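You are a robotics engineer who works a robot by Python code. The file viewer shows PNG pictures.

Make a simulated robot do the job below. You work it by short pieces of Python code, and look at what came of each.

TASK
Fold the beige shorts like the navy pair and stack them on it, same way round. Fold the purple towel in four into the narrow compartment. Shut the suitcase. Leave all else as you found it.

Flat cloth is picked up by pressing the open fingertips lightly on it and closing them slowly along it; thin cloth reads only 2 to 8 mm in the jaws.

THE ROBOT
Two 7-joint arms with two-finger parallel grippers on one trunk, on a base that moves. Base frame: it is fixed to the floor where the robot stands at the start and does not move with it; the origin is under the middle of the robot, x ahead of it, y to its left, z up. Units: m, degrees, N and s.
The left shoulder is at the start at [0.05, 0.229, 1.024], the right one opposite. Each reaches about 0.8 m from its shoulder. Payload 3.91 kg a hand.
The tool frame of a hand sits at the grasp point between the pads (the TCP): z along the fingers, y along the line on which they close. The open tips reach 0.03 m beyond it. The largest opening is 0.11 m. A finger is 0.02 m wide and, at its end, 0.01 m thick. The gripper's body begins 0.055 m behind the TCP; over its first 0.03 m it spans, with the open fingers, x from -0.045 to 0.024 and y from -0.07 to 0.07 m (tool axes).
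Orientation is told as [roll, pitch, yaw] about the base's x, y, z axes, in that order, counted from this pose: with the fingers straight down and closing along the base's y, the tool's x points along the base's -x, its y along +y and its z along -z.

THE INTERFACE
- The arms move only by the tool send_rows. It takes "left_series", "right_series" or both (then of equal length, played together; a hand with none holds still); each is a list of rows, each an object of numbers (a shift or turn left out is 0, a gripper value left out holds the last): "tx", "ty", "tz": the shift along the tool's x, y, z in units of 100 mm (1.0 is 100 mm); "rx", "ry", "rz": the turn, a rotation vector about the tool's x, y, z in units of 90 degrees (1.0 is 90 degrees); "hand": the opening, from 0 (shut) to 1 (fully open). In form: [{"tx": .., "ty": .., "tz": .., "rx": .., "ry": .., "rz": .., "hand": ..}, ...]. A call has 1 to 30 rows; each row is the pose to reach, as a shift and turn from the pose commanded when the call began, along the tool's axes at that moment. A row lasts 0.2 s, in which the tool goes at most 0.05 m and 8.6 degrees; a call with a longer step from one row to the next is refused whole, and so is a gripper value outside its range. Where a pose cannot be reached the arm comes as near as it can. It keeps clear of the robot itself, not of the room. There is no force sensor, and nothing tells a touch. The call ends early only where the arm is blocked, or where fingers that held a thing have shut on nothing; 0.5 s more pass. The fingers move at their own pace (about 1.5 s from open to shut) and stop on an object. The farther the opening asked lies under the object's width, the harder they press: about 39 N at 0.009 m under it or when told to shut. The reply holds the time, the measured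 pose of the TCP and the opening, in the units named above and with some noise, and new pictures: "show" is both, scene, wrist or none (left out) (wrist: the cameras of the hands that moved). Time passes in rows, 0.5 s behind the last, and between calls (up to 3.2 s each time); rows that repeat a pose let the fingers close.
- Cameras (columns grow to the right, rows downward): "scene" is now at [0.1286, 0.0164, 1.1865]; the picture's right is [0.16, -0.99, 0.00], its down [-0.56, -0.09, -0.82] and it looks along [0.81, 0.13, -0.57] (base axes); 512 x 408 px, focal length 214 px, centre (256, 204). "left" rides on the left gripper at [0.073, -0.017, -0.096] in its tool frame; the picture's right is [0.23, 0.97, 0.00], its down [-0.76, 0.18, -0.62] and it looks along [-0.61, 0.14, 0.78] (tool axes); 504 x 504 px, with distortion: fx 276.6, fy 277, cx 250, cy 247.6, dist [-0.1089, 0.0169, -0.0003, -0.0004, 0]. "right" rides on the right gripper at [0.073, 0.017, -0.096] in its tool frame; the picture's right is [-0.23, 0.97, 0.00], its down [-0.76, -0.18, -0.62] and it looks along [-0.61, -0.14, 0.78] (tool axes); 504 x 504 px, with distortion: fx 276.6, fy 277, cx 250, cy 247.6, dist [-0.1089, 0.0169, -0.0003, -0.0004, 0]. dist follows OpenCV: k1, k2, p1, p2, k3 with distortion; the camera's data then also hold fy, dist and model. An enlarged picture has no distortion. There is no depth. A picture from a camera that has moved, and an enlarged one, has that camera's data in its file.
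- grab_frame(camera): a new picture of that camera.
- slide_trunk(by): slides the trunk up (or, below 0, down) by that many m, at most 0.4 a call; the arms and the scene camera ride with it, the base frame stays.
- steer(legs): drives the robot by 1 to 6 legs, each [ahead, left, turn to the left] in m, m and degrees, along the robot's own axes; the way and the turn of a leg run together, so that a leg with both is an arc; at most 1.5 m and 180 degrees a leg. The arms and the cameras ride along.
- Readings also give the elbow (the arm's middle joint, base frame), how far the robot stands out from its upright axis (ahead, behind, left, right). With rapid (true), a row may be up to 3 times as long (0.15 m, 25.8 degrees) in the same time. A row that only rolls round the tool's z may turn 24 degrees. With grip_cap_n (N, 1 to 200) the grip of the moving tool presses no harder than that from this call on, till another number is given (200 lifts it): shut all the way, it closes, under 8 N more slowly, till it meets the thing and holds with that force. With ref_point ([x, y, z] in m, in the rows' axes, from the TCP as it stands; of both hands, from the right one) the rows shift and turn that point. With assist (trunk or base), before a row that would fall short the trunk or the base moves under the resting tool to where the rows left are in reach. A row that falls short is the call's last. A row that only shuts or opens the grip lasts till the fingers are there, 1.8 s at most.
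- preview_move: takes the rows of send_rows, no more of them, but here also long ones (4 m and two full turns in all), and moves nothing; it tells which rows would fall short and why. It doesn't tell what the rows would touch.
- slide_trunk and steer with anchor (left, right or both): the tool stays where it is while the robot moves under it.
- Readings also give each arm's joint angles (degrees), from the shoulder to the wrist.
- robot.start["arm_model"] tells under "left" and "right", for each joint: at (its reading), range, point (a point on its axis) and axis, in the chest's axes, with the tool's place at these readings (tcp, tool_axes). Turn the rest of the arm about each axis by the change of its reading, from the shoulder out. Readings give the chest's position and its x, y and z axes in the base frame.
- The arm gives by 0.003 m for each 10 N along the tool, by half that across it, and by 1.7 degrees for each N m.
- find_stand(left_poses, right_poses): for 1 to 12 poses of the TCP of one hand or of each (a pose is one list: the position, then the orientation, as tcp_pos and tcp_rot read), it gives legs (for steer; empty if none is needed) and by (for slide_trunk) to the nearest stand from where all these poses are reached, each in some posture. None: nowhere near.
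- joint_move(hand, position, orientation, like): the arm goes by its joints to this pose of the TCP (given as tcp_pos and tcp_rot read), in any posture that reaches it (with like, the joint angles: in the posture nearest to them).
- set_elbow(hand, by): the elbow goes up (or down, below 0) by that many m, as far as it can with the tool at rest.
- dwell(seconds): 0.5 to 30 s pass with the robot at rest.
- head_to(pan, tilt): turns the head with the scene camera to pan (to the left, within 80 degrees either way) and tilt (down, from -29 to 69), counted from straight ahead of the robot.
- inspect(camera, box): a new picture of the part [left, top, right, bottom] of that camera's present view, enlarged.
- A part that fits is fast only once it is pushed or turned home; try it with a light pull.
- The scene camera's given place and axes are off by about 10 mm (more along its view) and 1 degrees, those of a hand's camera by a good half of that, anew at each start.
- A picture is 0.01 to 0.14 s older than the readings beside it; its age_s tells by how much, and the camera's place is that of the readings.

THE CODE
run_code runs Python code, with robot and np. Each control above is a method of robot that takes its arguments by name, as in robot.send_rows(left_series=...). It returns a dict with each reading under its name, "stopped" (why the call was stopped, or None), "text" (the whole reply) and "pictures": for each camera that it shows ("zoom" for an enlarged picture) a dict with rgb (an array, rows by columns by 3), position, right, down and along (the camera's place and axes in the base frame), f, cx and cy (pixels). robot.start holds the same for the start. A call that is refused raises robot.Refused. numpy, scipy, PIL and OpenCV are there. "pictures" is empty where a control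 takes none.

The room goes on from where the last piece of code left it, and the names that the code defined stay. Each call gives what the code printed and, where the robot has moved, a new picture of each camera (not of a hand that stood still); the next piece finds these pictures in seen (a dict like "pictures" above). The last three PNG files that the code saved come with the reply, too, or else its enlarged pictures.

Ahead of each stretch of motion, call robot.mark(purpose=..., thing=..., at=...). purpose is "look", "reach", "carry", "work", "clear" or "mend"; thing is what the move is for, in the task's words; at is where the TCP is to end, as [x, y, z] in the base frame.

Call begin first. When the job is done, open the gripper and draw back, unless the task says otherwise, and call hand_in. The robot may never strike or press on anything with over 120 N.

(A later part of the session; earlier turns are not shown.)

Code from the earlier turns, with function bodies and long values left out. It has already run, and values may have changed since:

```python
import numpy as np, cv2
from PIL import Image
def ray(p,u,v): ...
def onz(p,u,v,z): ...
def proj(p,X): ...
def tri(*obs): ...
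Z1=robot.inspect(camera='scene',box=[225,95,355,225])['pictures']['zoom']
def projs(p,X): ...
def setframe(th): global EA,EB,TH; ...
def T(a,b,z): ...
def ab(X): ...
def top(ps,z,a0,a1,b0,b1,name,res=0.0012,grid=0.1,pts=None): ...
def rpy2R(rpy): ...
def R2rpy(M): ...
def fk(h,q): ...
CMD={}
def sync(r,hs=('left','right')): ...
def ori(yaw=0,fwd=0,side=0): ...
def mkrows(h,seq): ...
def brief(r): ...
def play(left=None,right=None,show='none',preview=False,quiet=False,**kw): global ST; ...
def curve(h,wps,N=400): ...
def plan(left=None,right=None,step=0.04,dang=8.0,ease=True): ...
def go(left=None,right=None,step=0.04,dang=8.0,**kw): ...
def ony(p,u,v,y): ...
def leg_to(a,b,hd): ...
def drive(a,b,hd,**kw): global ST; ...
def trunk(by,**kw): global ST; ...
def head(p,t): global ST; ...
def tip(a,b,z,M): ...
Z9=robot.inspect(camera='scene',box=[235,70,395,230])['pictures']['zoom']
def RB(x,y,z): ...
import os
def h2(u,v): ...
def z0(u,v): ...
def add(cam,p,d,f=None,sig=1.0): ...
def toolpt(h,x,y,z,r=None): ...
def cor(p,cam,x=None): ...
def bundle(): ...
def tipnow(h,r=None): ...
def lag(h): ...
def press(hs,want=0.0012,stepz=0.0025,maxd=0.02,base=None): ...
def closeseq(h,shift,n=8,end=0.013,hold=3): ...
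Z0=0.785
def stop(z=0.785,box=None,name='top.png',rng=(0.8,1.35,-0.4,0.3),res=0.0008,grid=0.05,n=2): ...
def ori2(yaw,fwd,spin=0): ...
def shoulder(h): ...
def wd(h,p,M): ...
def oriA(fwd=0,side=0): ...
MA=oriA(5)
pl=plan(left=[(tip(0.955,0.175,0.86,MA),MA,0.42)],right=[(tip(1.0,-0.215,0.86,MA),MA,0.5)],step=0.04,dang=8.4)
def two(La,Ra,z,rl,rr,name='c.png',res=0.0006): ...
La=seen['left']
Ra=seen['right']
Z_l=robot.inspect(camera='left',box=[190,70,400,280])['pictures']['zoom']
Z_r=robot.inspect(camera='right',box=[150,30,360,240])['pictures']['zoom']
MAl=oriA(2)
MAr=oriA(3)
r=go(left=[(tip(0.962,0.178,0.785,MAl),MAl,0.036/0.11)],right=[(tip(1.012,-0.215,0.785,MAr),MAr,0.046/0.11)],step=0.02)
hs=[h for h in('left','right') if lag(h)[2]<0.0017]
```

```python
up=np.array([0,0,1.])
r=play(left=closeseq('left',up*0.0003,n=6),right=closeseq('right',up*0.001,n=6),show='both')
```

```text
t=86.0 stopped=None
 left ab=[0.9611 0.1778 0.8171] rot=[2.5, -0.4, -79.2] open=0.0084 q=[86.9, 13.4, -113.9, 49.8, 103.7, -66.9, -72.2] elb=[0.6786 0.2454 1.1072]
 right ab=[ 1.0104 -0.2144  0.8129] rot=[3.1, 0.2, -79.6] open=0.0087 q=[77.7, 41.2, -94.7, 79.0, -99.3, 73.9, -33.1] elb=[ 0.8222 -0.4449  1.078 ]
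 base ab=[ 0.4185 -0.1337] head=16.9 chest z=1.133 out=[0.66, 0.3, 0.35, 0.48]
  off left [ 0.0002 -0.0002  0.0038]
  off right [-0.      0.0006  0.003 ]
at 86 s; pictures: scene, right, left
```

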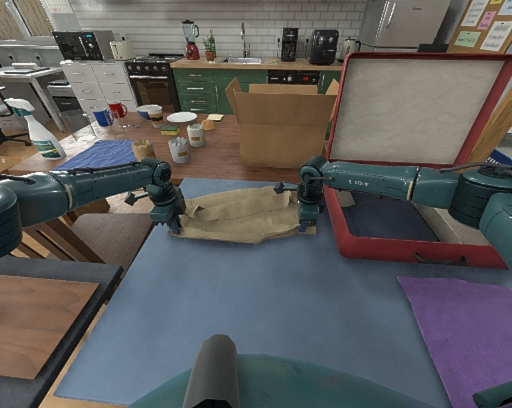

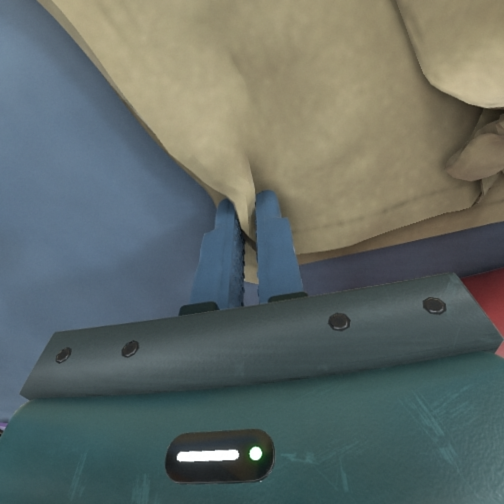

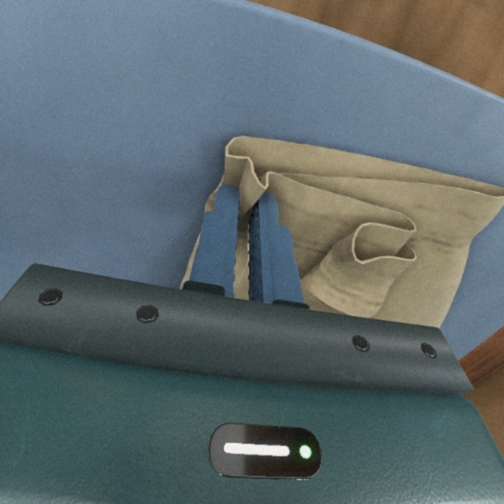

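```python
bl,br=0.178,-0.2145
pl=plan(left=[(tip(0.96,bl,Z0+0.10,MAl),MAl),(tip(0.96,bl,Z0+0.225,MAl),MAl)],right=[(tip(0.99,br,Z0+0.125,MAr),MAr),(tip(0.965,br,Z0+0.27,MAr),MAr)],step=0.035)
r=play(**pl,preview=True)
if 'every row' in r['text']:
    robot.mark(purpose='mend',thing='beige shorts',at=list(pl['right'][-1][0]))
    r=play(**pl,show='both')
    Zs=robot.inspect(camera='scene',box=[120,70,370,270])['pictures']['zoom'];Image.fromarray(Zs['rgb']).resize((1024,816),Image.BICUBIC).save('a.png')
```

```text
every row is in reach
t=88.2 stopped=None
 left ab=[0.9591 0.1779 1.0405] rot=[2.2, -0.5, -79.3] open=0.0076 q=[109.1, 15.7, -110.0, 53.3, 113.1, -87.6, -72.5] elb=[0.6593 0.251  1.2241]
 right ab=[ 0.963  -0.2141  1.0849] rot=[2.9, -0.2, -79.6] open=0.0084 q=[104.0, 45.1, -83.8, 90.8, -82.3, 104.8, -25.9] elb=[ 0.8123 -0.4645  1.1889]
 base ab=[ 0.4185 -0.1337] head=16.9 chest z=1.131 out=[0.66, 0.3, 0.36, 0.5]
at 89 s; pictures: scene, right, left, a.png
```

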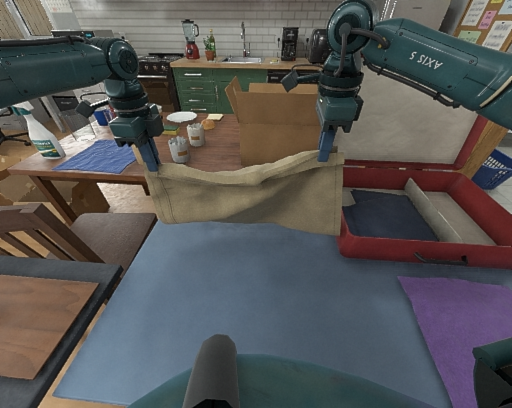

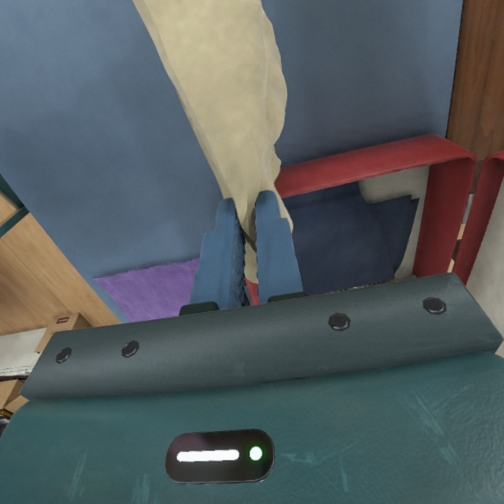

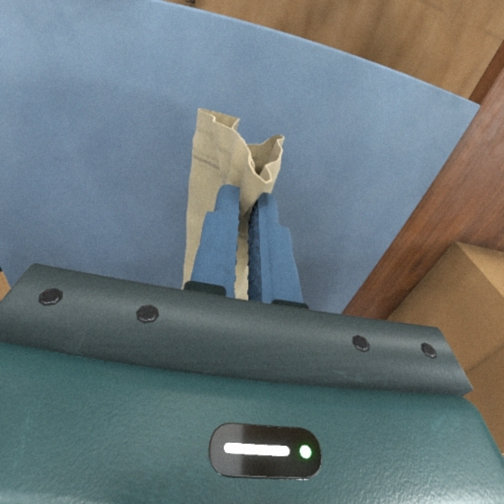

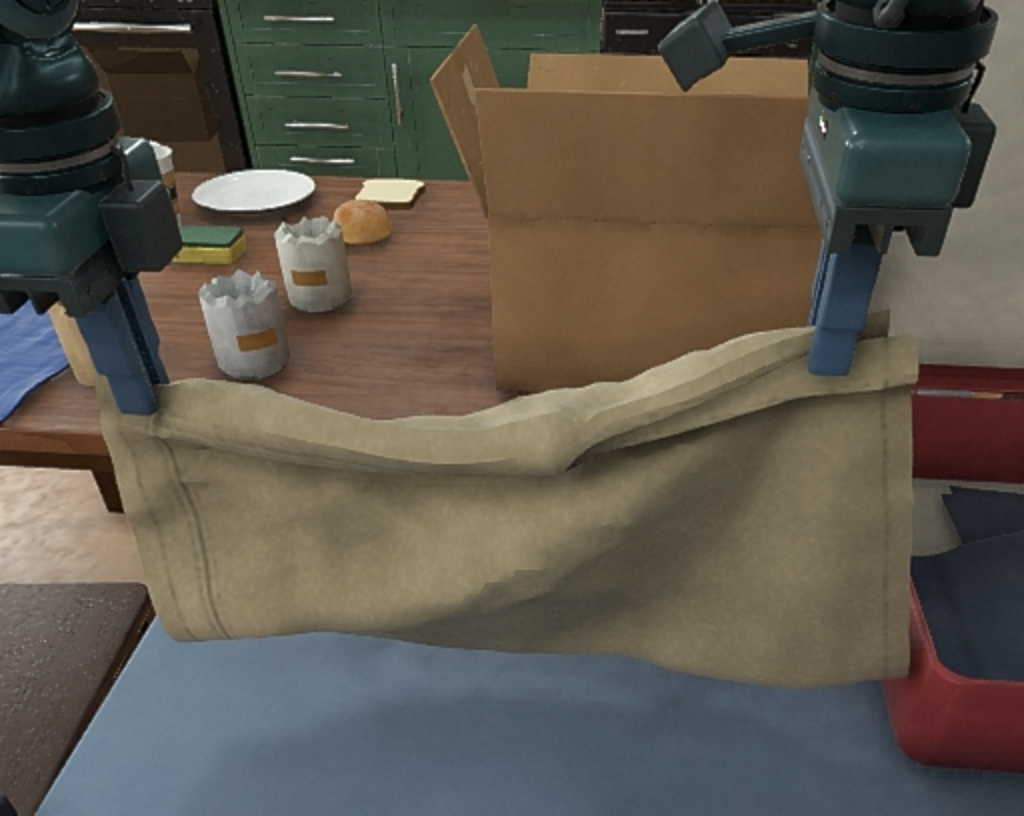

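```python
Z_l=robot.inspect(camera='left',box=[170,90,310,230])['pictures']['zoom']
Z_r=robot.inspect(camera='right',box=[110,0,370,260])['pictures']['zoom']
Image.fromarray(np.hstack([Z_l['rgb'],Z_r['rgb']])).save('a.png')
Lc=cor(seen['left'],'left');Sc=cor(Zs,'scene')
print(ab(Lc['position']))
for nm,uv in(('c1',(198,109)),('c2',(239,118)),('c3',(283,136))):
    print(nm,[ab(onz(Lc,*uv,z)) for z in(0.86,0.93,1.0)])
print('waist corner',[(ab(X),e) for X,e in[tri((Lc,198,109),(Sc,*h2(175,640)))]])
def ona(p,u,v,a):
    o,d=ray(p,u,v);return ab(o+d*(a-o@EA)/(d@EA))
for uv in((175,640),(350,632),(640,657),(810,687),(908,675),(560,472)): print(uv,ona(Sc,*h2(*uv),0.96))
```

```text
[0.9397 0.2523 1.136 ]
c1 [array([0.9173, 0.1834, 0.86  ]), array([0.923 , 0.2009, 0.93  ]), array([0.9286, 0.2183, 1.    ])]
c2 [array([0.9564, 0.1835, 0.86  ]), array([0.9521, 0.201 , 0.93  ]), array([0.9479, 0.2184, 1.    ])]
c3 [array([1.0025, 0.1765, 0.86  ]), array([0.9866, 0.1957, 0.93  ]), array([0.9707, 0.2149, 1.    ])]
waist corner [(array([0.9159, 0.1819, 0.8511]), [0.001, 0.001])]
(175, 640) [0.96   0.2171 0.8005]
(350, 632) [0.96   0.0793 0.821 ]
(640, 657) [ 0.96   -0.1313  0.8135]
(810, 687) [ 0.96   -0.2547  0.7928]
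(908, 675) [ 0.96   -0.3189  0.812 ]
(560, 472) [ 0.96   -0.0743  0.9727]
at 93 s; pictures: a.png
```

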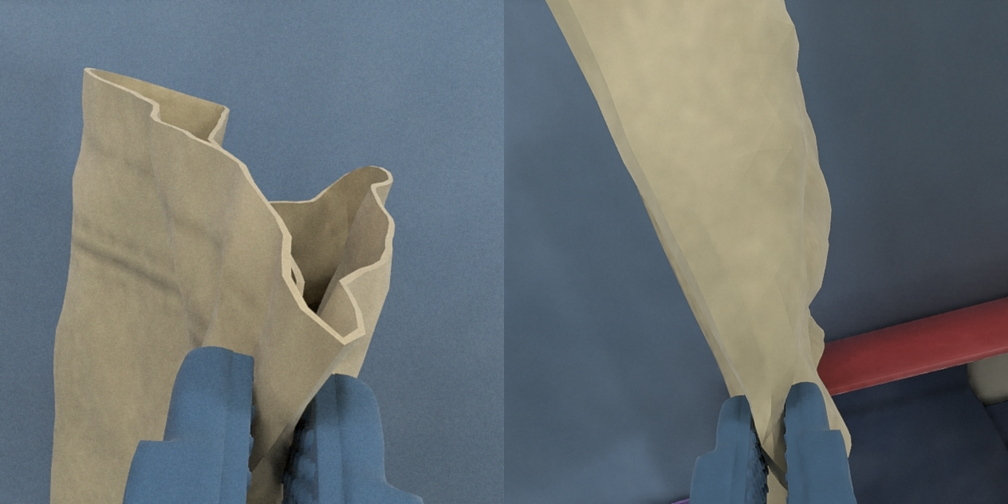

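```python
Lw=[(1.03,0.21,15),(0.99,0.175,12),(0.92,0.135,6),(0.842,0.075,2),(0.795,0.026,2),(0.778,0.006,2)]
Rw=[(1.08,0.255,10),(1.04,0.22,8),(0.97,0.175,4),(0.89,0.10,3),(0.843,0.03,3),(0.826,0.005,3)]
pl=plan(left=[(tip(a,bl,Z0+z,oriA(t)),oriA(t)) for a,z,t in Lw],right=[(tip(a,br,Z0+z,oriA(t)),oriA(t)) for a,z,t in Rw],step=0.022)
print(len(pl['left']))
r=play(**pl,preview=True)
if 'every row' in r['text']:
    robot.mark(purpose='mend',thing='beige shorts',at=list(pl['right'][-1][0]))
    r=play(**pl,show='both')
    ps=stop(0.785,rng=(0.65,1.2,-0.4,0.3))
```

```text
23
every row is in reach
t=97.6 stopped=None
 left ab=[0.7773 0.1762 0.8225] rot=[2.0, -0.3, -79.1] open=0.0076 q=[97.7, 41.4, -123.0, 107.3, 85.8, -60.1, -41.2] elb=[0.5788 0.3585 1.156 ]
 right ab=[ 0.8241 -0.2141  0.8195] rot=[3.0, 0.1, -79.5] open=0.0084 q=[76.5, 53.6, -100.5, 122.9, -111.8, 76.8, 0.1] elb=[ 0.7916 -0.5052  1.084 ]
 base ab=[ 0.4185 -0.1337] head=16.9 chest z=1.134 out=[0.49, 0.3, 0.49, 0.53]
at 98 s; pictures: scene, right, left, top.png
```

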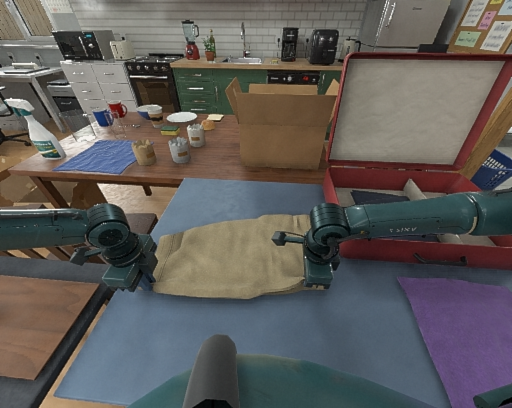

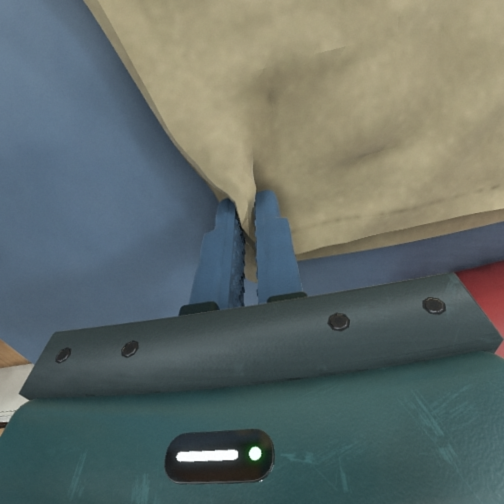

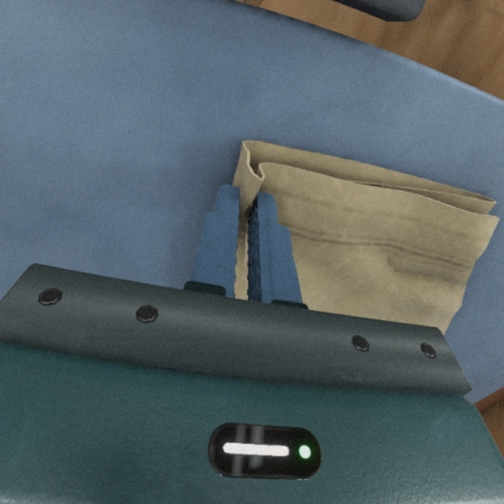

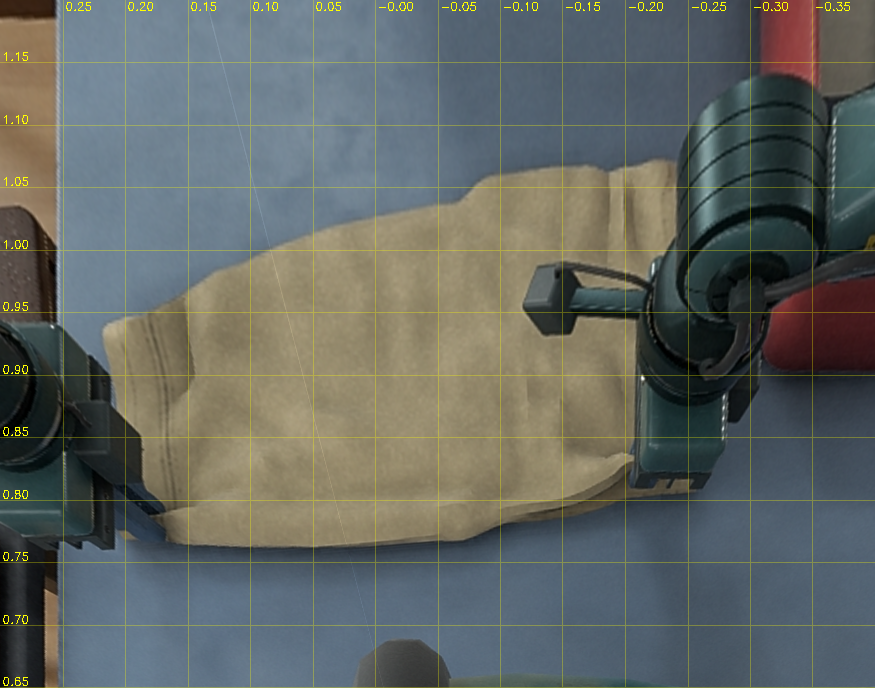

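```python
robot.mark(purpose='clear',thing='beige shorts',at=list(tip(0.81,br,0.86,MAr)))
def openseq(h,p,M,g1,shift,n=5,g0=0.075):
    return [(p+shift*(i/n),M,g0+(g1-g0)*i/n) for i in range(1,n+1)]
pL=tip(0.778,bl,0.7845,MAl);pR=tip(0.826,br,0.7825,MAr)
ls=[(pL,MAl,0)]+openseq('left',pL,MAl,0.036/0.11,-EA*0.014);rs=[(pR,MAr,0)]+openseq('right',pR,MAr,0.046/0.11,-EA*0.018)
ls+=[ls[-1]]+[(ls[-1][0]+up*z,MAl,ls[-1][2]) for z in(0.015,0.045,0.075)];rs+=[rs[-1]]+[(rs[-1][0]+up*z,MAr,rs[-1][2]) for z in(0.015,0.045,0.075)]
r=play(left=ls,right=rs,show='both')
ps=stop(0.785,rng=(0.65,1.2,-0.4,0.3))
two(seen['left'],seen['right'],0.784,(0.72,1.1,-0.08,0.28),(0.72,1.1,-0.36,0.0),res=0.00072)
```

```text
t=100.1 stopped=None
 left ab=[0.7622 0.1765 0.8904] rot=[2.0, -0.3, -79.3] open=0.0361 q=[107.5, 46.0, -121.0, 114.6, 92.4, -67.0, -41.9] elb=[0.5514 0.3698 1.1888]
 right ab=[ 0.8057 -0.2144  0.8873] rot=[3.3, 0.2, -79.4] open=0.0456 q=[83.3, 56.0, -94.4, 131.2, -102.7, 85.0, 3.0] elb=[ 0.7889 -0.5138  1.1062]
 base ab=[ 0.4185 -0.1337] head=16.9 chest z=1.130 out=[0.48, 0.3, 0.51, 0.53]
at 100 s; pictures: scene, right, left, top.png, c.png
```

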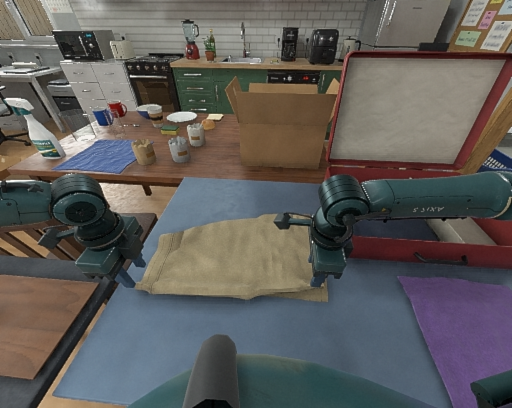

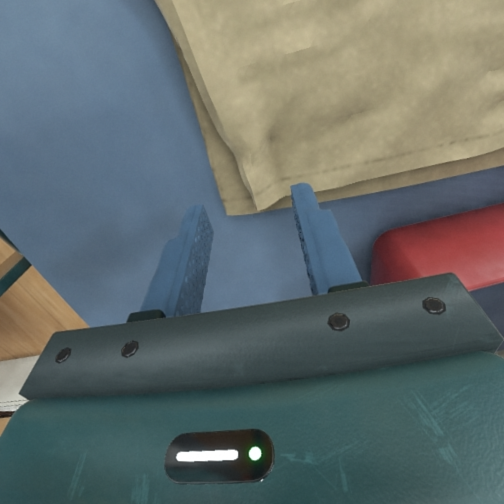

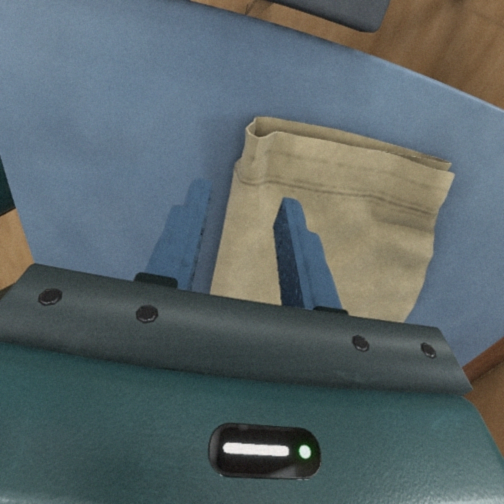

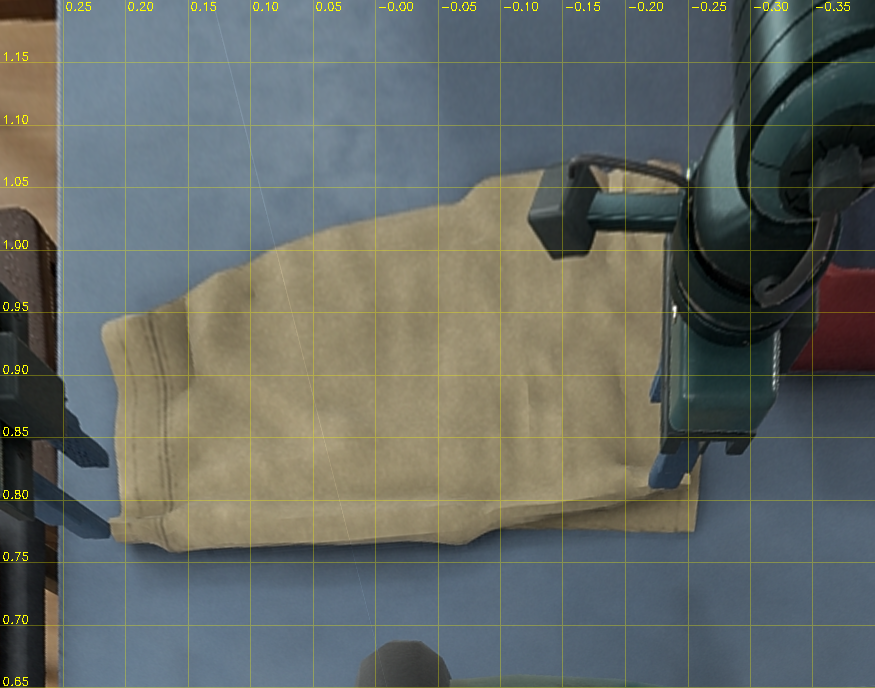

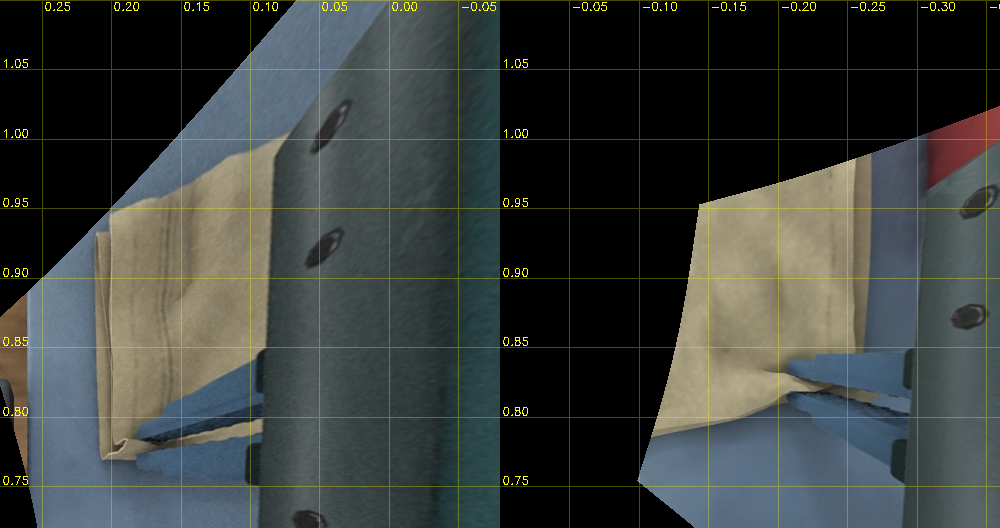

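```python
Z11=robot.inspect(camera='scene',box=[300,40,512,280])['pictures']['zoom']
def big(p,name,k=2):
    im=p['rgb'];Image.fromarray(im).resize((im.shape[1]*k,im.shape[0]*k),Image.BICUBIC).save(name)
big(Z9,'a.png');big(Z11,'b.png');big(Z1,'c.png')
```

```text
at 100 s; pictures: a.png, b.png, c.png
```

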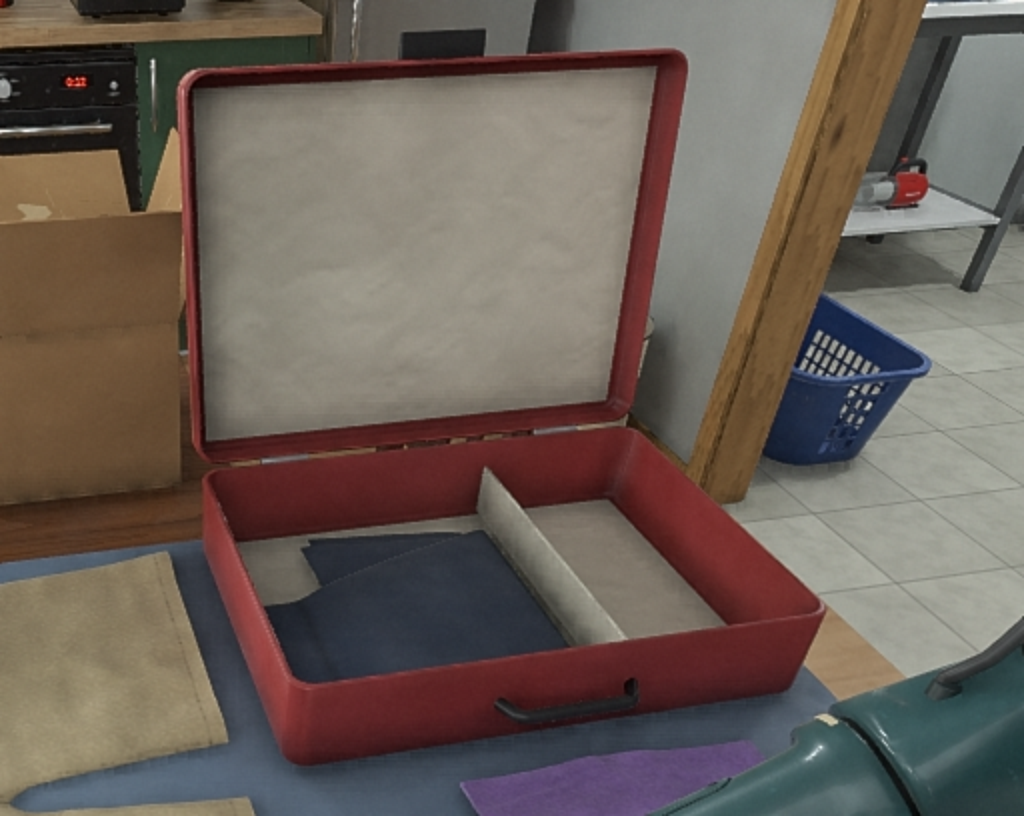

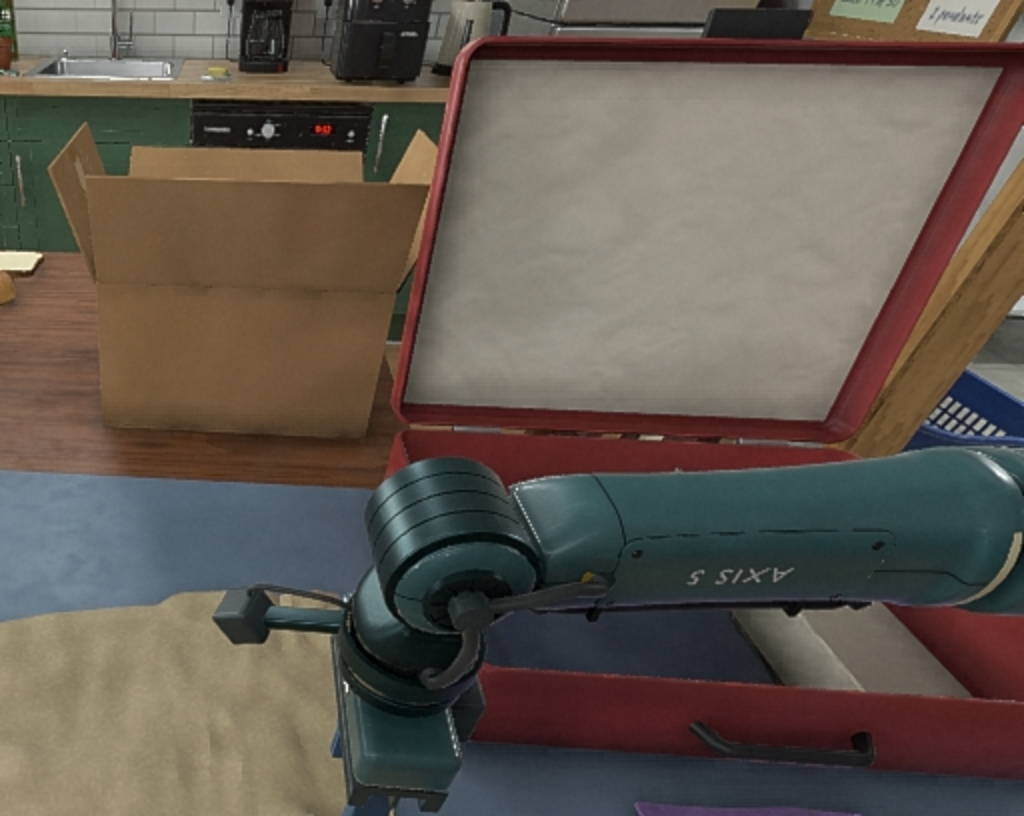

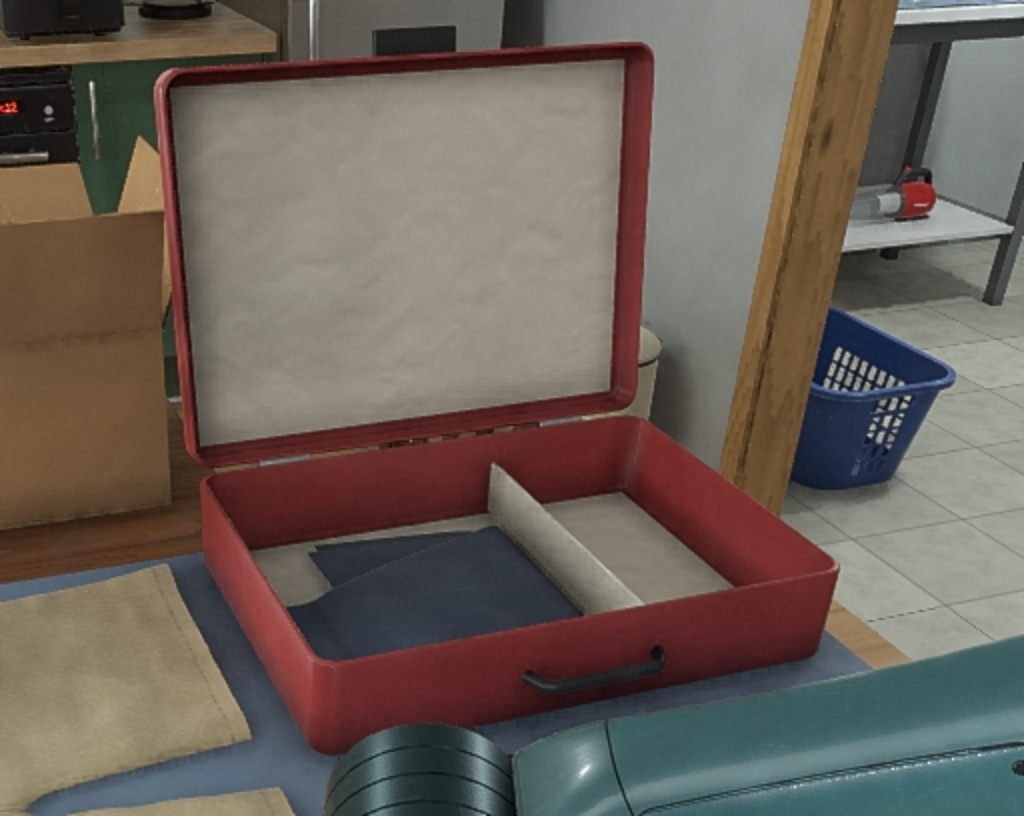

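```python
A9,A11,A1=cor(Z9,'scene'),cor(Z11,'scene'),cor(Z1,'scene')
F={'lining TL':[(193,90),(472,60),(170,86)],'lining TR':[(657,66),(1002,68),(625,59)],'lining BL':[(206,441),(404,403),(200,446)],'lining BR':[(606,401),(825,420),(610,391)],
 'hingeL':[(285,460),(476,430),(285,461)],'hingeR':[(555,430),(762,443),(561,422)],'div top':[(485,467),(678,470),(493,463)],'handleL':[(500,703),(697,727),(529,675)],'handleR':[(631,685),(861,740),(657,652)],
 'rimTL':[(183,78),(462,48),(160,76)],'rimTR':[(683,54),None,(650,47)],'FL top':[(298,684),None,(320,661)],'FR top':[(822,610),None,(836,568)],'BL top':[(206,476),(398,436),(204,481)],'BR top':[(637,430),(858,455),(645,419)],
 'floor BR':[(608,499),None,(622,491)],'div bot':[(478,514),None,(489,512)],'navy fold far':[(480,531),None,(496,526)],'navy hem':[(302,548),None,(308,554)]}
for k,v in F.items():
    X,e=tri(*[(p,*h2(*uv)) for p,uv in zip((A9,A11,A1),v) if uv]);print(k,ab(X),e)
for z in(0.86,0.87):
    print(z,[ab(onz(A9,*h2(*uv),z))[:2] for uv in((298,684),(822,610),(206,476),(637,430),(550,650),(250,580),(730,515))],ab(onz(A11,*h2(750,684),z))[:2])
print('floor',[ab(onz(A9,*h2(*uv),0.78))[:2] for uv in((238,542),(478,514),(608,499),(570,645),(722,622))])
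print('foot',[ab(onz(A9,*h2(*uv),0.776))[:2] for uv in((310,766),(785,692),(250,675))],ab(onz(A11,*h2(750,765),0.776))[:2])
print('navy',[ab(onz(A9,*h2(*uv),0.788))[:2] for uv in((480,531),(567,645),(302,548),(300,602),(266,607))])
```

```text
lining TL [ 1.3591 -0.3289  1.1914] [0.001, 0.0025, 0.0023]
lining TR [ 1.3559 -0.7805  1.1884] [0.001, 0.0018, 0.0013]
lining BL [ 1.2662 -0.3172  0.8917] [0.0015, 0.002, 0.0019]
lining BR [ 1.2827 -0.7664  0.8798] [0.0005, 0.0, 0.0005]
hingeL [ 1.2434 -0.3938  0.8742] [0.0009, 0.0007, 0.001]
hingeR [ 1.2583 -0.698   0.8644] [0.0011, 0.0013, 0.0006]
div top [ 1.233  -0.6107  0.8432] [0.0022, 0.0022, 0.0006]
handleL [ 0.8987 -0.4854  0.827 ] [0.0002, 0.0, 0.0002]
handleR [ 0.8995 -0.6035  0.8235] [0.0007, 0.0001, 0.0007]
rimTL [ 1.3733 -0.3225  1.1984] [0.0008, 0.001, 0.0011]
rimTR [ 1.3521 -0.8029  1.1991] [0.0001, 0.0001]
FL top [ 0.9125 -0.3143  0.8685] [0.0014, 0.0014]
FR top [ 0.9152 -0.7795  0.8618] [0.0006, 0.0006]
BL top [ 1.2257 -0.3085  0.875 ] [0.002, 0.0021, 0.0011]
BR top [ 1.248  -0.7906  0.8594] [0.0006, 0.0003, 0.0004]
floor BR [ 1.2269 -0.7621  0.7902] [0.0005, 0.0005]
div bot [ 1.2337 -0.6118  0.7874] [0.0011, 0.0011]
navy fold far [ 1.1851 -0.5938  0.7985] [0.0007, 0.0007]
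navy hem [ 1.2236 -0.4104  0.7794] [0.0011, 0.0011]
0.86 [array([ 0.9211, -0.3186]), array([ 0.9174, -0.7826]), array([ 1.2549, -0.315 ]), array([ 1.2482, -0.7903]), array([ 0.9175, -0.5318]), array([ 1.0676, -0.3153]), array([ 1.0715, -0.7915])] [ 0.915  -0.5148]
0.87 [array([ 0.91 , -0.315]), array([ 0.9063, -0.7708]), array([ 1.2379, -0.3114]), array([ 1.2312, -0.7784]), array([ 0.9064, -0.5244]), array([ 1.0538, -0.3117]), array([ 1.0577, -0.7795])] [ 0.906  -0.5052]
floor [array([ 1.248 , -0.3477]), array([ 1.2444, -0.6186]), array([ 1.2419, -0.7731]), array([ 1.0088, -0.6124]), array([ 1.0097, -0.7713])]
foot [array([ 0.9108, -0.3301]), array([ 0.9088, -0.773 ]), array([ 1.0364, -0.3092])] [ 0.9052 -0.5519]
navy [array([ 1.2003, -0.6011]), array([ 1.0005, -0.6035]), array([ 1.2105, -0.4074]), array([ 1.1195, -0.3796]), array([ 1.1189, -0.3451])]
at 100 s; pictures: none, as the robot has not moved
```

```python
Mn=ori(0,15);Mf=ori(0,30);BF=-0.063
an,af=0.797+0.0097,1.012+0.0087
pl=plan(left=[(tip(0.785,0.07,0.865,ori(-45,8)),ori(-45,8),0.45),(tip(an,BF,0.83,Mn),Mn,0.46)],
        right=[(tip(0.95,-0.16,0.865,ori(-45,16)),ori(-45,16),0.45),(tip(af,BF,0.83,Mf),Mf,0.46)],step=0.04,dang=8.4)
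print(len(pl['left']))
r=play(**pl,preview=True)
if 'every row' in r['text']:
    robot.mark(purpose='reach',thing='beige shorts',at=list(tip(af,BF,0.788,Mf)))
    r=play(**pl,show='both')
    two(r['pictures']['left'],r['pictures']['right'],0.784,(0.72,1.12,-0.28,0.12),(0.72,1.12,-0.28,0.12),res=0.0008)
```

```text
13
every row is in reach
t=103.1 stopped=None
 left ab=[ 0.8001 -0.0645  0.8603] rot=[-0.4, -15.0, 11.2] open=0.0512 q=[96.5, 6.1, -112.3, 106.7, 73.8, -66.1, 89.4] elb=[0.6941 0.2078 1.159 ]
 right ab=[ 1.0049 -0.0625  0.8554] rot=[-0.1, -29.9, 10.6] open=0.0487 q=[87.2, 21.9, -106.4, 85.5, -122.8, 70.5, -88.5] elb=[ 0.8467 -0.3417  1.1108]
 base ab=[ 0.4185 -0.1337] head=16.9 chest z=1.131 out=[0.61, 0.3, 0.3, 0.39]
at 103 s; pictures: scene, right, left, c.png
```

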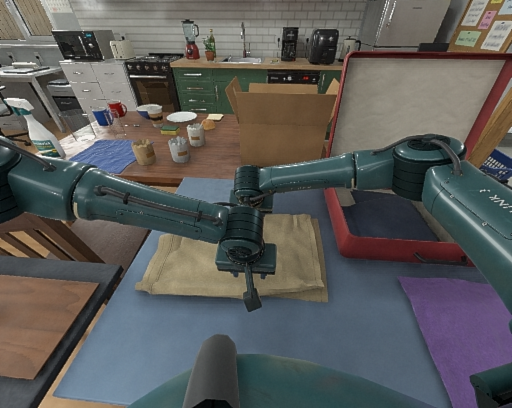

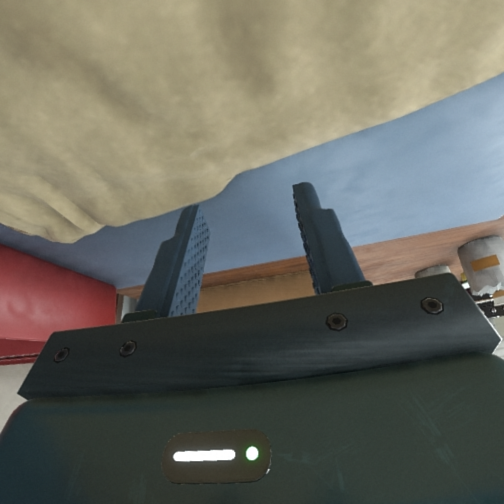

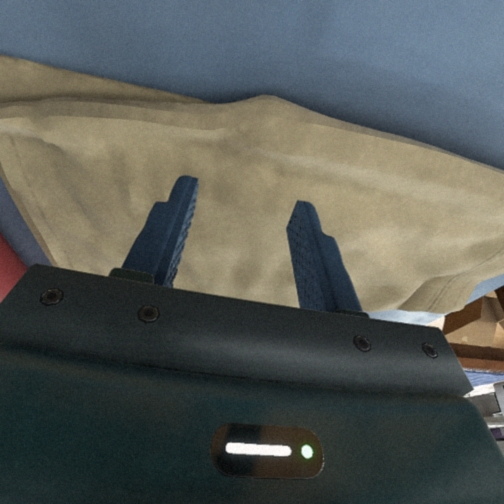

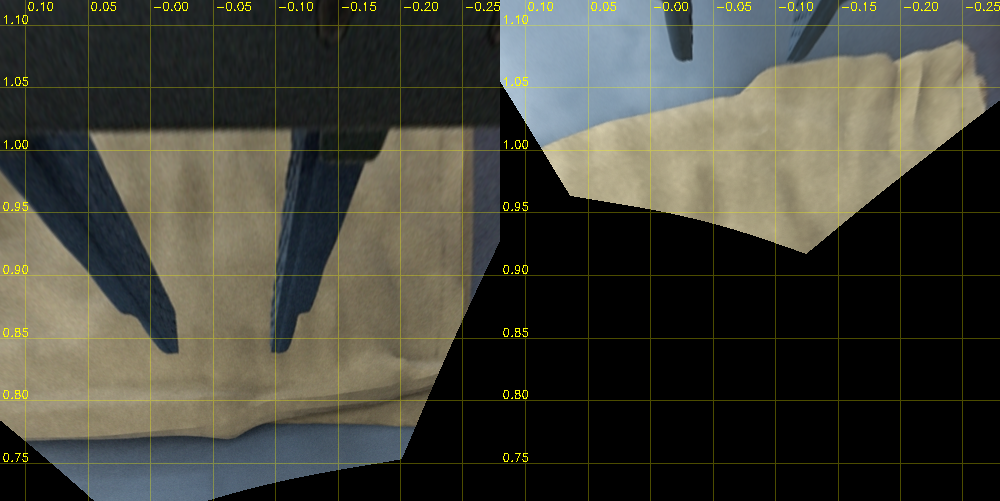

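```python
an,af=0.800+0.0097,1.009+0.0087
r=go(left=[(tip(an,BF,0.7875,Mn),Mn,0.46)],right=[(tip(af,BF,0.788,Mf),Mf,0.46)],step=0.02)
print(tipnow('left'),tipnow('right'),lag('left'),lag('right'))
hs=[h for h in('left','right') if lag(h)[2]<0.0016]
press(hs,want=0.0016,stepz=0.002,maxd=0.0079)
robot.mark(purpose='work',thing='beige shorts',at=list(CMD['right'][0]))
r=play(left=closeseq('left',up*0,n=7,hold=2),right=closeseq('right',up*0,n=7,hold=2),show='both')
```

```text
t=104.5 stopped=None
 left ab=[ 0.8027 -0.0647  0.8183] rot=[-0.2, -15.0, 11.1] open=0.0501 q=[92.7, 4.2, -116.5, 103.4, 69.7, -62.6, 90.4] elb=[0.6984 0.1989 1.1361]
 right ab=[ 1.0027 -0.0629  0.8138] rot=[0.0, -30.0, 10.5] open=0.0487 q=[83.2, 20.6, -108.3, 82.8, -126.4, 67.3, -86.5] elb=[ 0.8447 -0.335   1.0879]
 base ab=[ 0.4185 -0.1337] head=16.9 chest z=1.130 out=[0.61, 0.3, 0.3, 0.38]
[ 0.8105 -0.0647  0.7893] [ 1.0177 -0.063   0.7878] [ 0.0011 -0.0015  0.0018] [ 0.      0.0001 -0.0002]
right cmd tip z 0.7860 tip [ 1.0178 -0.0629  0.7873] lag 0.0013 [0.0, -30.0, 10.5] 1.1297
  off right [0.0002 0.0002 0.0031]
right cmd tip z 0.7840 tip [ 1.0179 -0.0629  0.7871] lag 0.0031 [0.0, -30.1, 10.5] 1.1297
t=109.5 stopped=None
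 left ab=[ 0.8022 -0.0647  0.8185] rot=[-0.2, -14.9, 11.1] open=0.0000 q=[92.7, 4.2, -116.5, 103.3, 69.8, -62.8, 90.3] elb=[0.6983 0.199  1.1348]
 right ab=[ 1.0026 -0.0623  0.8132] rot=[0.4, -30.3, 10.4] open=0.0050 q=[83.0, 20.7, -108.3, 82.9, -126.9, 67.0, -86.2] elb=[ 0.8448 -0.336   1.0871]
 base ab=[ 0.4185 -0.1337] head=16.9 chest z=1.130 out=[0.6, 0.3, 0.3, 0.39]
  off right [-0.0001  0.0007  0.0032]
at 110 s; pictures: scene, right, left
```

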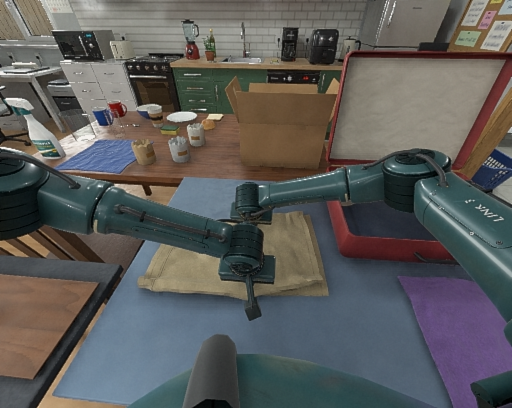

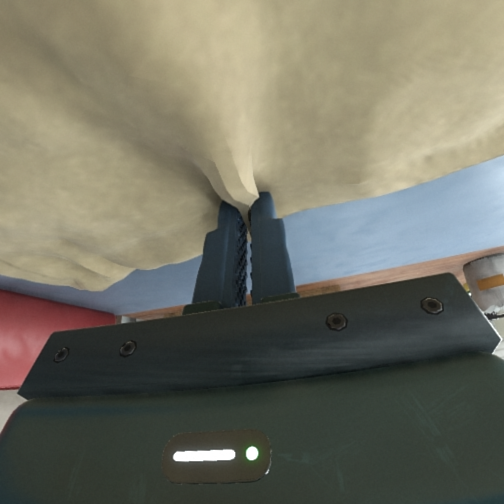

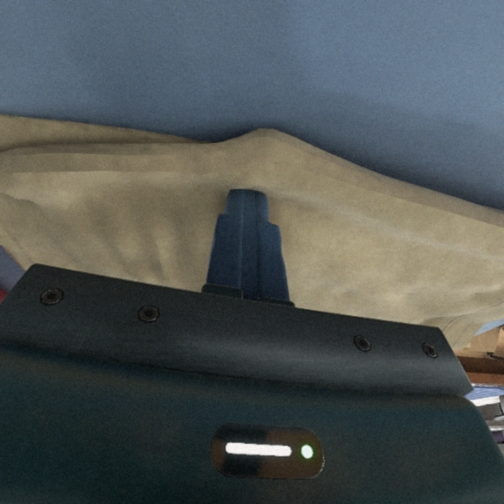

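```python
robot.mark(purpose='mend',thing='beige shorts',at=list(CMD['right'][0]))
ls=[(CMD['left'][0]+up*0.004,Mn,g) for g in(0.1,0.2,0.3,0.4,0.5,0.55,0.55)]
rs=[(CMD['right'][0]+up*0.0015,Mf,g) for g in(0.15,0.25,0.35,0.45,0.46,0.46,0.46)]
r=play(left=ls,right=rs,quiet=True)
base={'left':lag('left')[2]};print(base,tipnow('left'),tipnow('right'),lag('right'))
r=play(left=[(CMD['left'][0]-up*0.007,Mn,0.55)],quiet=True);print(tipnow('left'),lag('left'))
press(['left'],want=0.0022,stepz=0.002,maxd=0.0099,base=base)
ps=stop(0.785,rng=(0.65,1.2,-0.4,0.3))
```

```text
{'left': np.float64(0.0015222252113279433)} [ 0.8095 -0.0645  0.793 ] [ 1.0173 -0.062   0.7874] [-0.0007  0.0009  0.0018]
[ 0.8107 -0.0642  0.7867] [ 0.0012 -0.001   0.0022]
  off left [ 0.0008 -0.0012  0.0037]
left cmd tip z 0.7825 tip [ 0.8105 -0.0641  0.7862] lag 0.0022 [-0.1, -15.1, 11.1] 1.1297
at 114 s; pictures: scene, right, left, top.png
```

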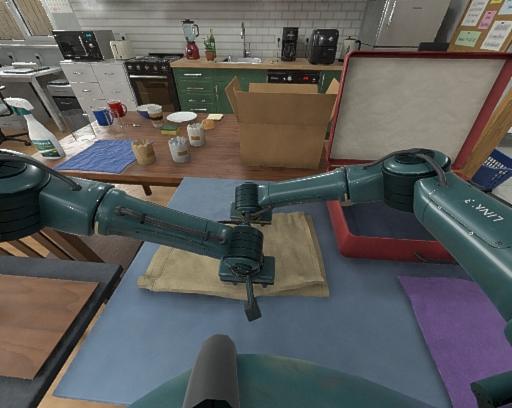

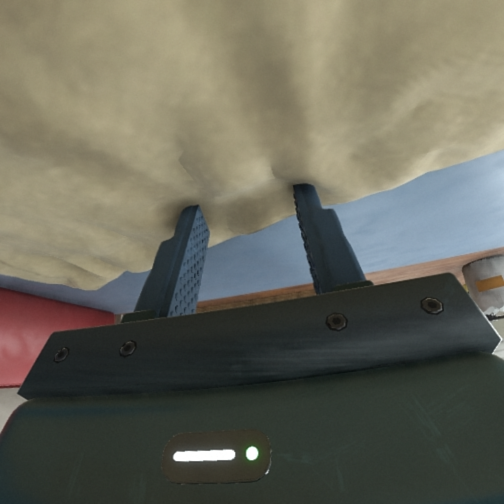

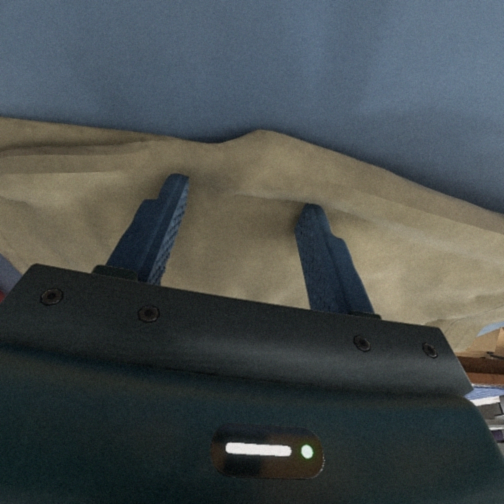

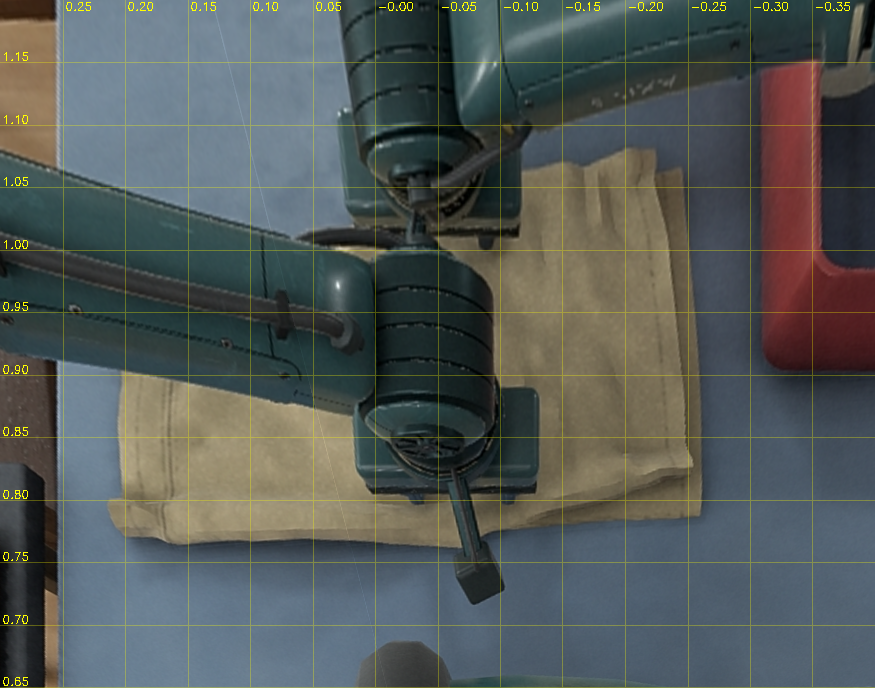

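```python
robot.mark(purpose='work',thing='beige shorts',at=list(CMD['right'][0]))
r=play(left=[(CMD['left'][0],Mn,0.55)]*2,right=[(CMD['right'][0]+up*0.001,Mf,0.6),(CMD['right'][0]-up*0.001,Mf,0.6)],quiet=True)
r=play(left=closeseq('left',up*0,n=9,hold=2),right=closeseq('right',up*0,n=9,hold=2),show='both')
```

```text
off left [ 0.0007 -0.0011  0.0037]
t=123.2 stopped=None
 left ab=[ 0.8031 -0.0651  0.8183] rot=[-0.6, -15.1, 11.0] open=0.0084 q=[92.2, 4.5, -116.1, 103.3, 69.3, -62.6, 90.0] elb=[0.6979 0.2011 1.133 ]
 right ab=[ 1.0018 -0.0615  0.8132] rot=[0.4, -30.0, 10.7] open=0.0073 q=[83.1, 20.6, -108.3, 82.8, -126.6, 66.8, -86.6] elb=[ 0.8447 -0.3351  1.0871]
 base ab=[ 0.4185 -0.1337] head=16.9 chest z=1.130 out=[0.6, 0.3, 0.3, 0.38]
  off left [ 0.0012 -0.0021  0.0068]
  off right [-0.0009  0.0015  0.0027]
at 123 s; pictures: scene, right, left
```

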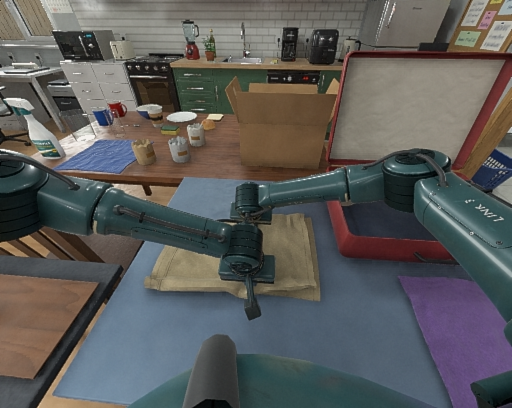

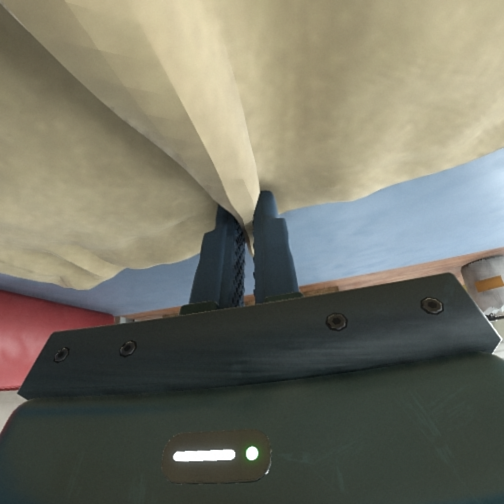

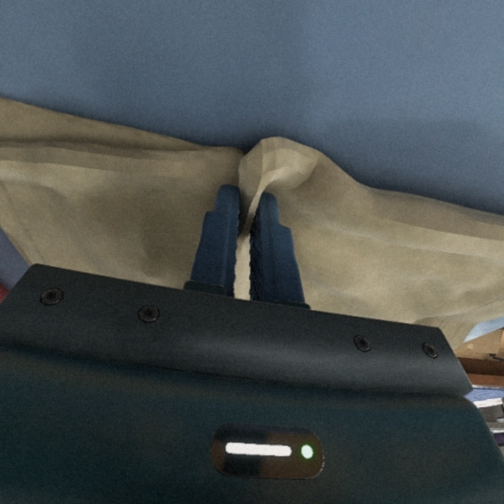

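```python
robot.mark(purpose='carry',thing='beige shorts',at=list(tip(1.178,-0.56,0.83,Mf)))
r=go(left=[(tip(an+0.02,BF,0.89,Mn),Mn)],right=[(tip(af+0.02,BF,0.89,Mf),Mf)],step=0.03,show='both')
Zs=robot.inspect(camera='scene',box=[130,160,350,330])['pictures']['zoom'];big(Zs,'a.png')
def wdist(h,st,tp,M,cz=1.13):
    a0,b0,hd=st;c,s_=np.cos(np.radians(hd)),np.sin(np.radians(hd));y=0.229 if h=='left' else -0.229
    sh=T(a0+0.05*c-y*s_,b0+0.05*s_+y*c,cz);return np.linalg.norm(T(*tp)-0.22*M[:,2]-sh)
AN,AF=0.968,1.176
for dt in(0,8,15):
  for hd in(12,17,22,27):
    best=None
    for b0 in np.arange(-0.6,-0.3,0.01):
        st=(0.42,b0,hd)
        d=[wdist('left',st,(AN,-0.35,1.12),ori(0,15+dt)),wdist('right',st,(AF,-0.35,1.12),ori(0,30+dt))]
        if best is None or max(d)<best[0]: best=(max(d),b0)
    b2=None
    for b0 in np.arange(-0.7,-0.3,0.01):
        st=(0.42,b0,hd)
        d=[wdist('left',st,(AN,-0.56,0.83),ori(0,15+dt,25)),wdist('right',st,(AF,-0.56,0.83),ori(0,30+dt,25))]
        if b2 is None or max(d)<b2[0]: b2=(max(d),b0)
    print(dt,hd,np.round(best,3),np.round(b2,3))
```

```text
t=124.7 stopped=None
 left ab=[ 0.8228 -0.064   0.9206] rot=[-0.4, -14.7, 10.8] open=0.0067 q=[102.2, 7.1, -106.9, 103.7, 83.4, -69.3, 81.6] elb=[0.6877 0.2111 1.1919]
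 right ab=[ 1.0219 -0.0626  0.9157] rot=[0.3, -29.8, 10.7] open=0.0070 q=[92.6, 23.0, -103.1, 84.7, -116.8, 73.5, -94.5] elb=[ 0.8468 -0.3467  1.141 ]
 base ab=[ 0.4185 -0.1337] head=16.9 chest z=1.132 out=[0.62, 0.3, 0.3, 0.4]
0 12 [ 0.604 -0.31 ] [ 0.586 -0.58 ]
0 17 [ 0.597 -0.35 ] [ 0.58 -0.63]
0 22 [ 0.597 -0.4  ] [ 0.578 -0.68 ]
0 27 [ 0.6  -0.45] [ 0.588 -0.7  ]
8 12 [ 0.576 -0.31 ] [ 0.566 -0.58 ]
8 17 [ 0.569 -0.35 ] [ 0.559 -0.62 ]
8 22 [ 0.57 -0.4 ] [ 0.559 -0.66 ]
8 27 [ 0.572 -0.44 ] [ 0.561 -0.7  ]
15 12 [ 0.553 -0.31 ] [ 0.551 -0.57 ]
15 17 [ 0.547 -0.35 ] [ 0.545 -0.61 ]
15 22 [ 0.545 -0.39 ] [ 0.542 -0.65 ]
15 27 [ 0.547 -0.44 ] [ 0.543 -0.7  ]
at 125 s; pictures: scene, right, left, a.png
```

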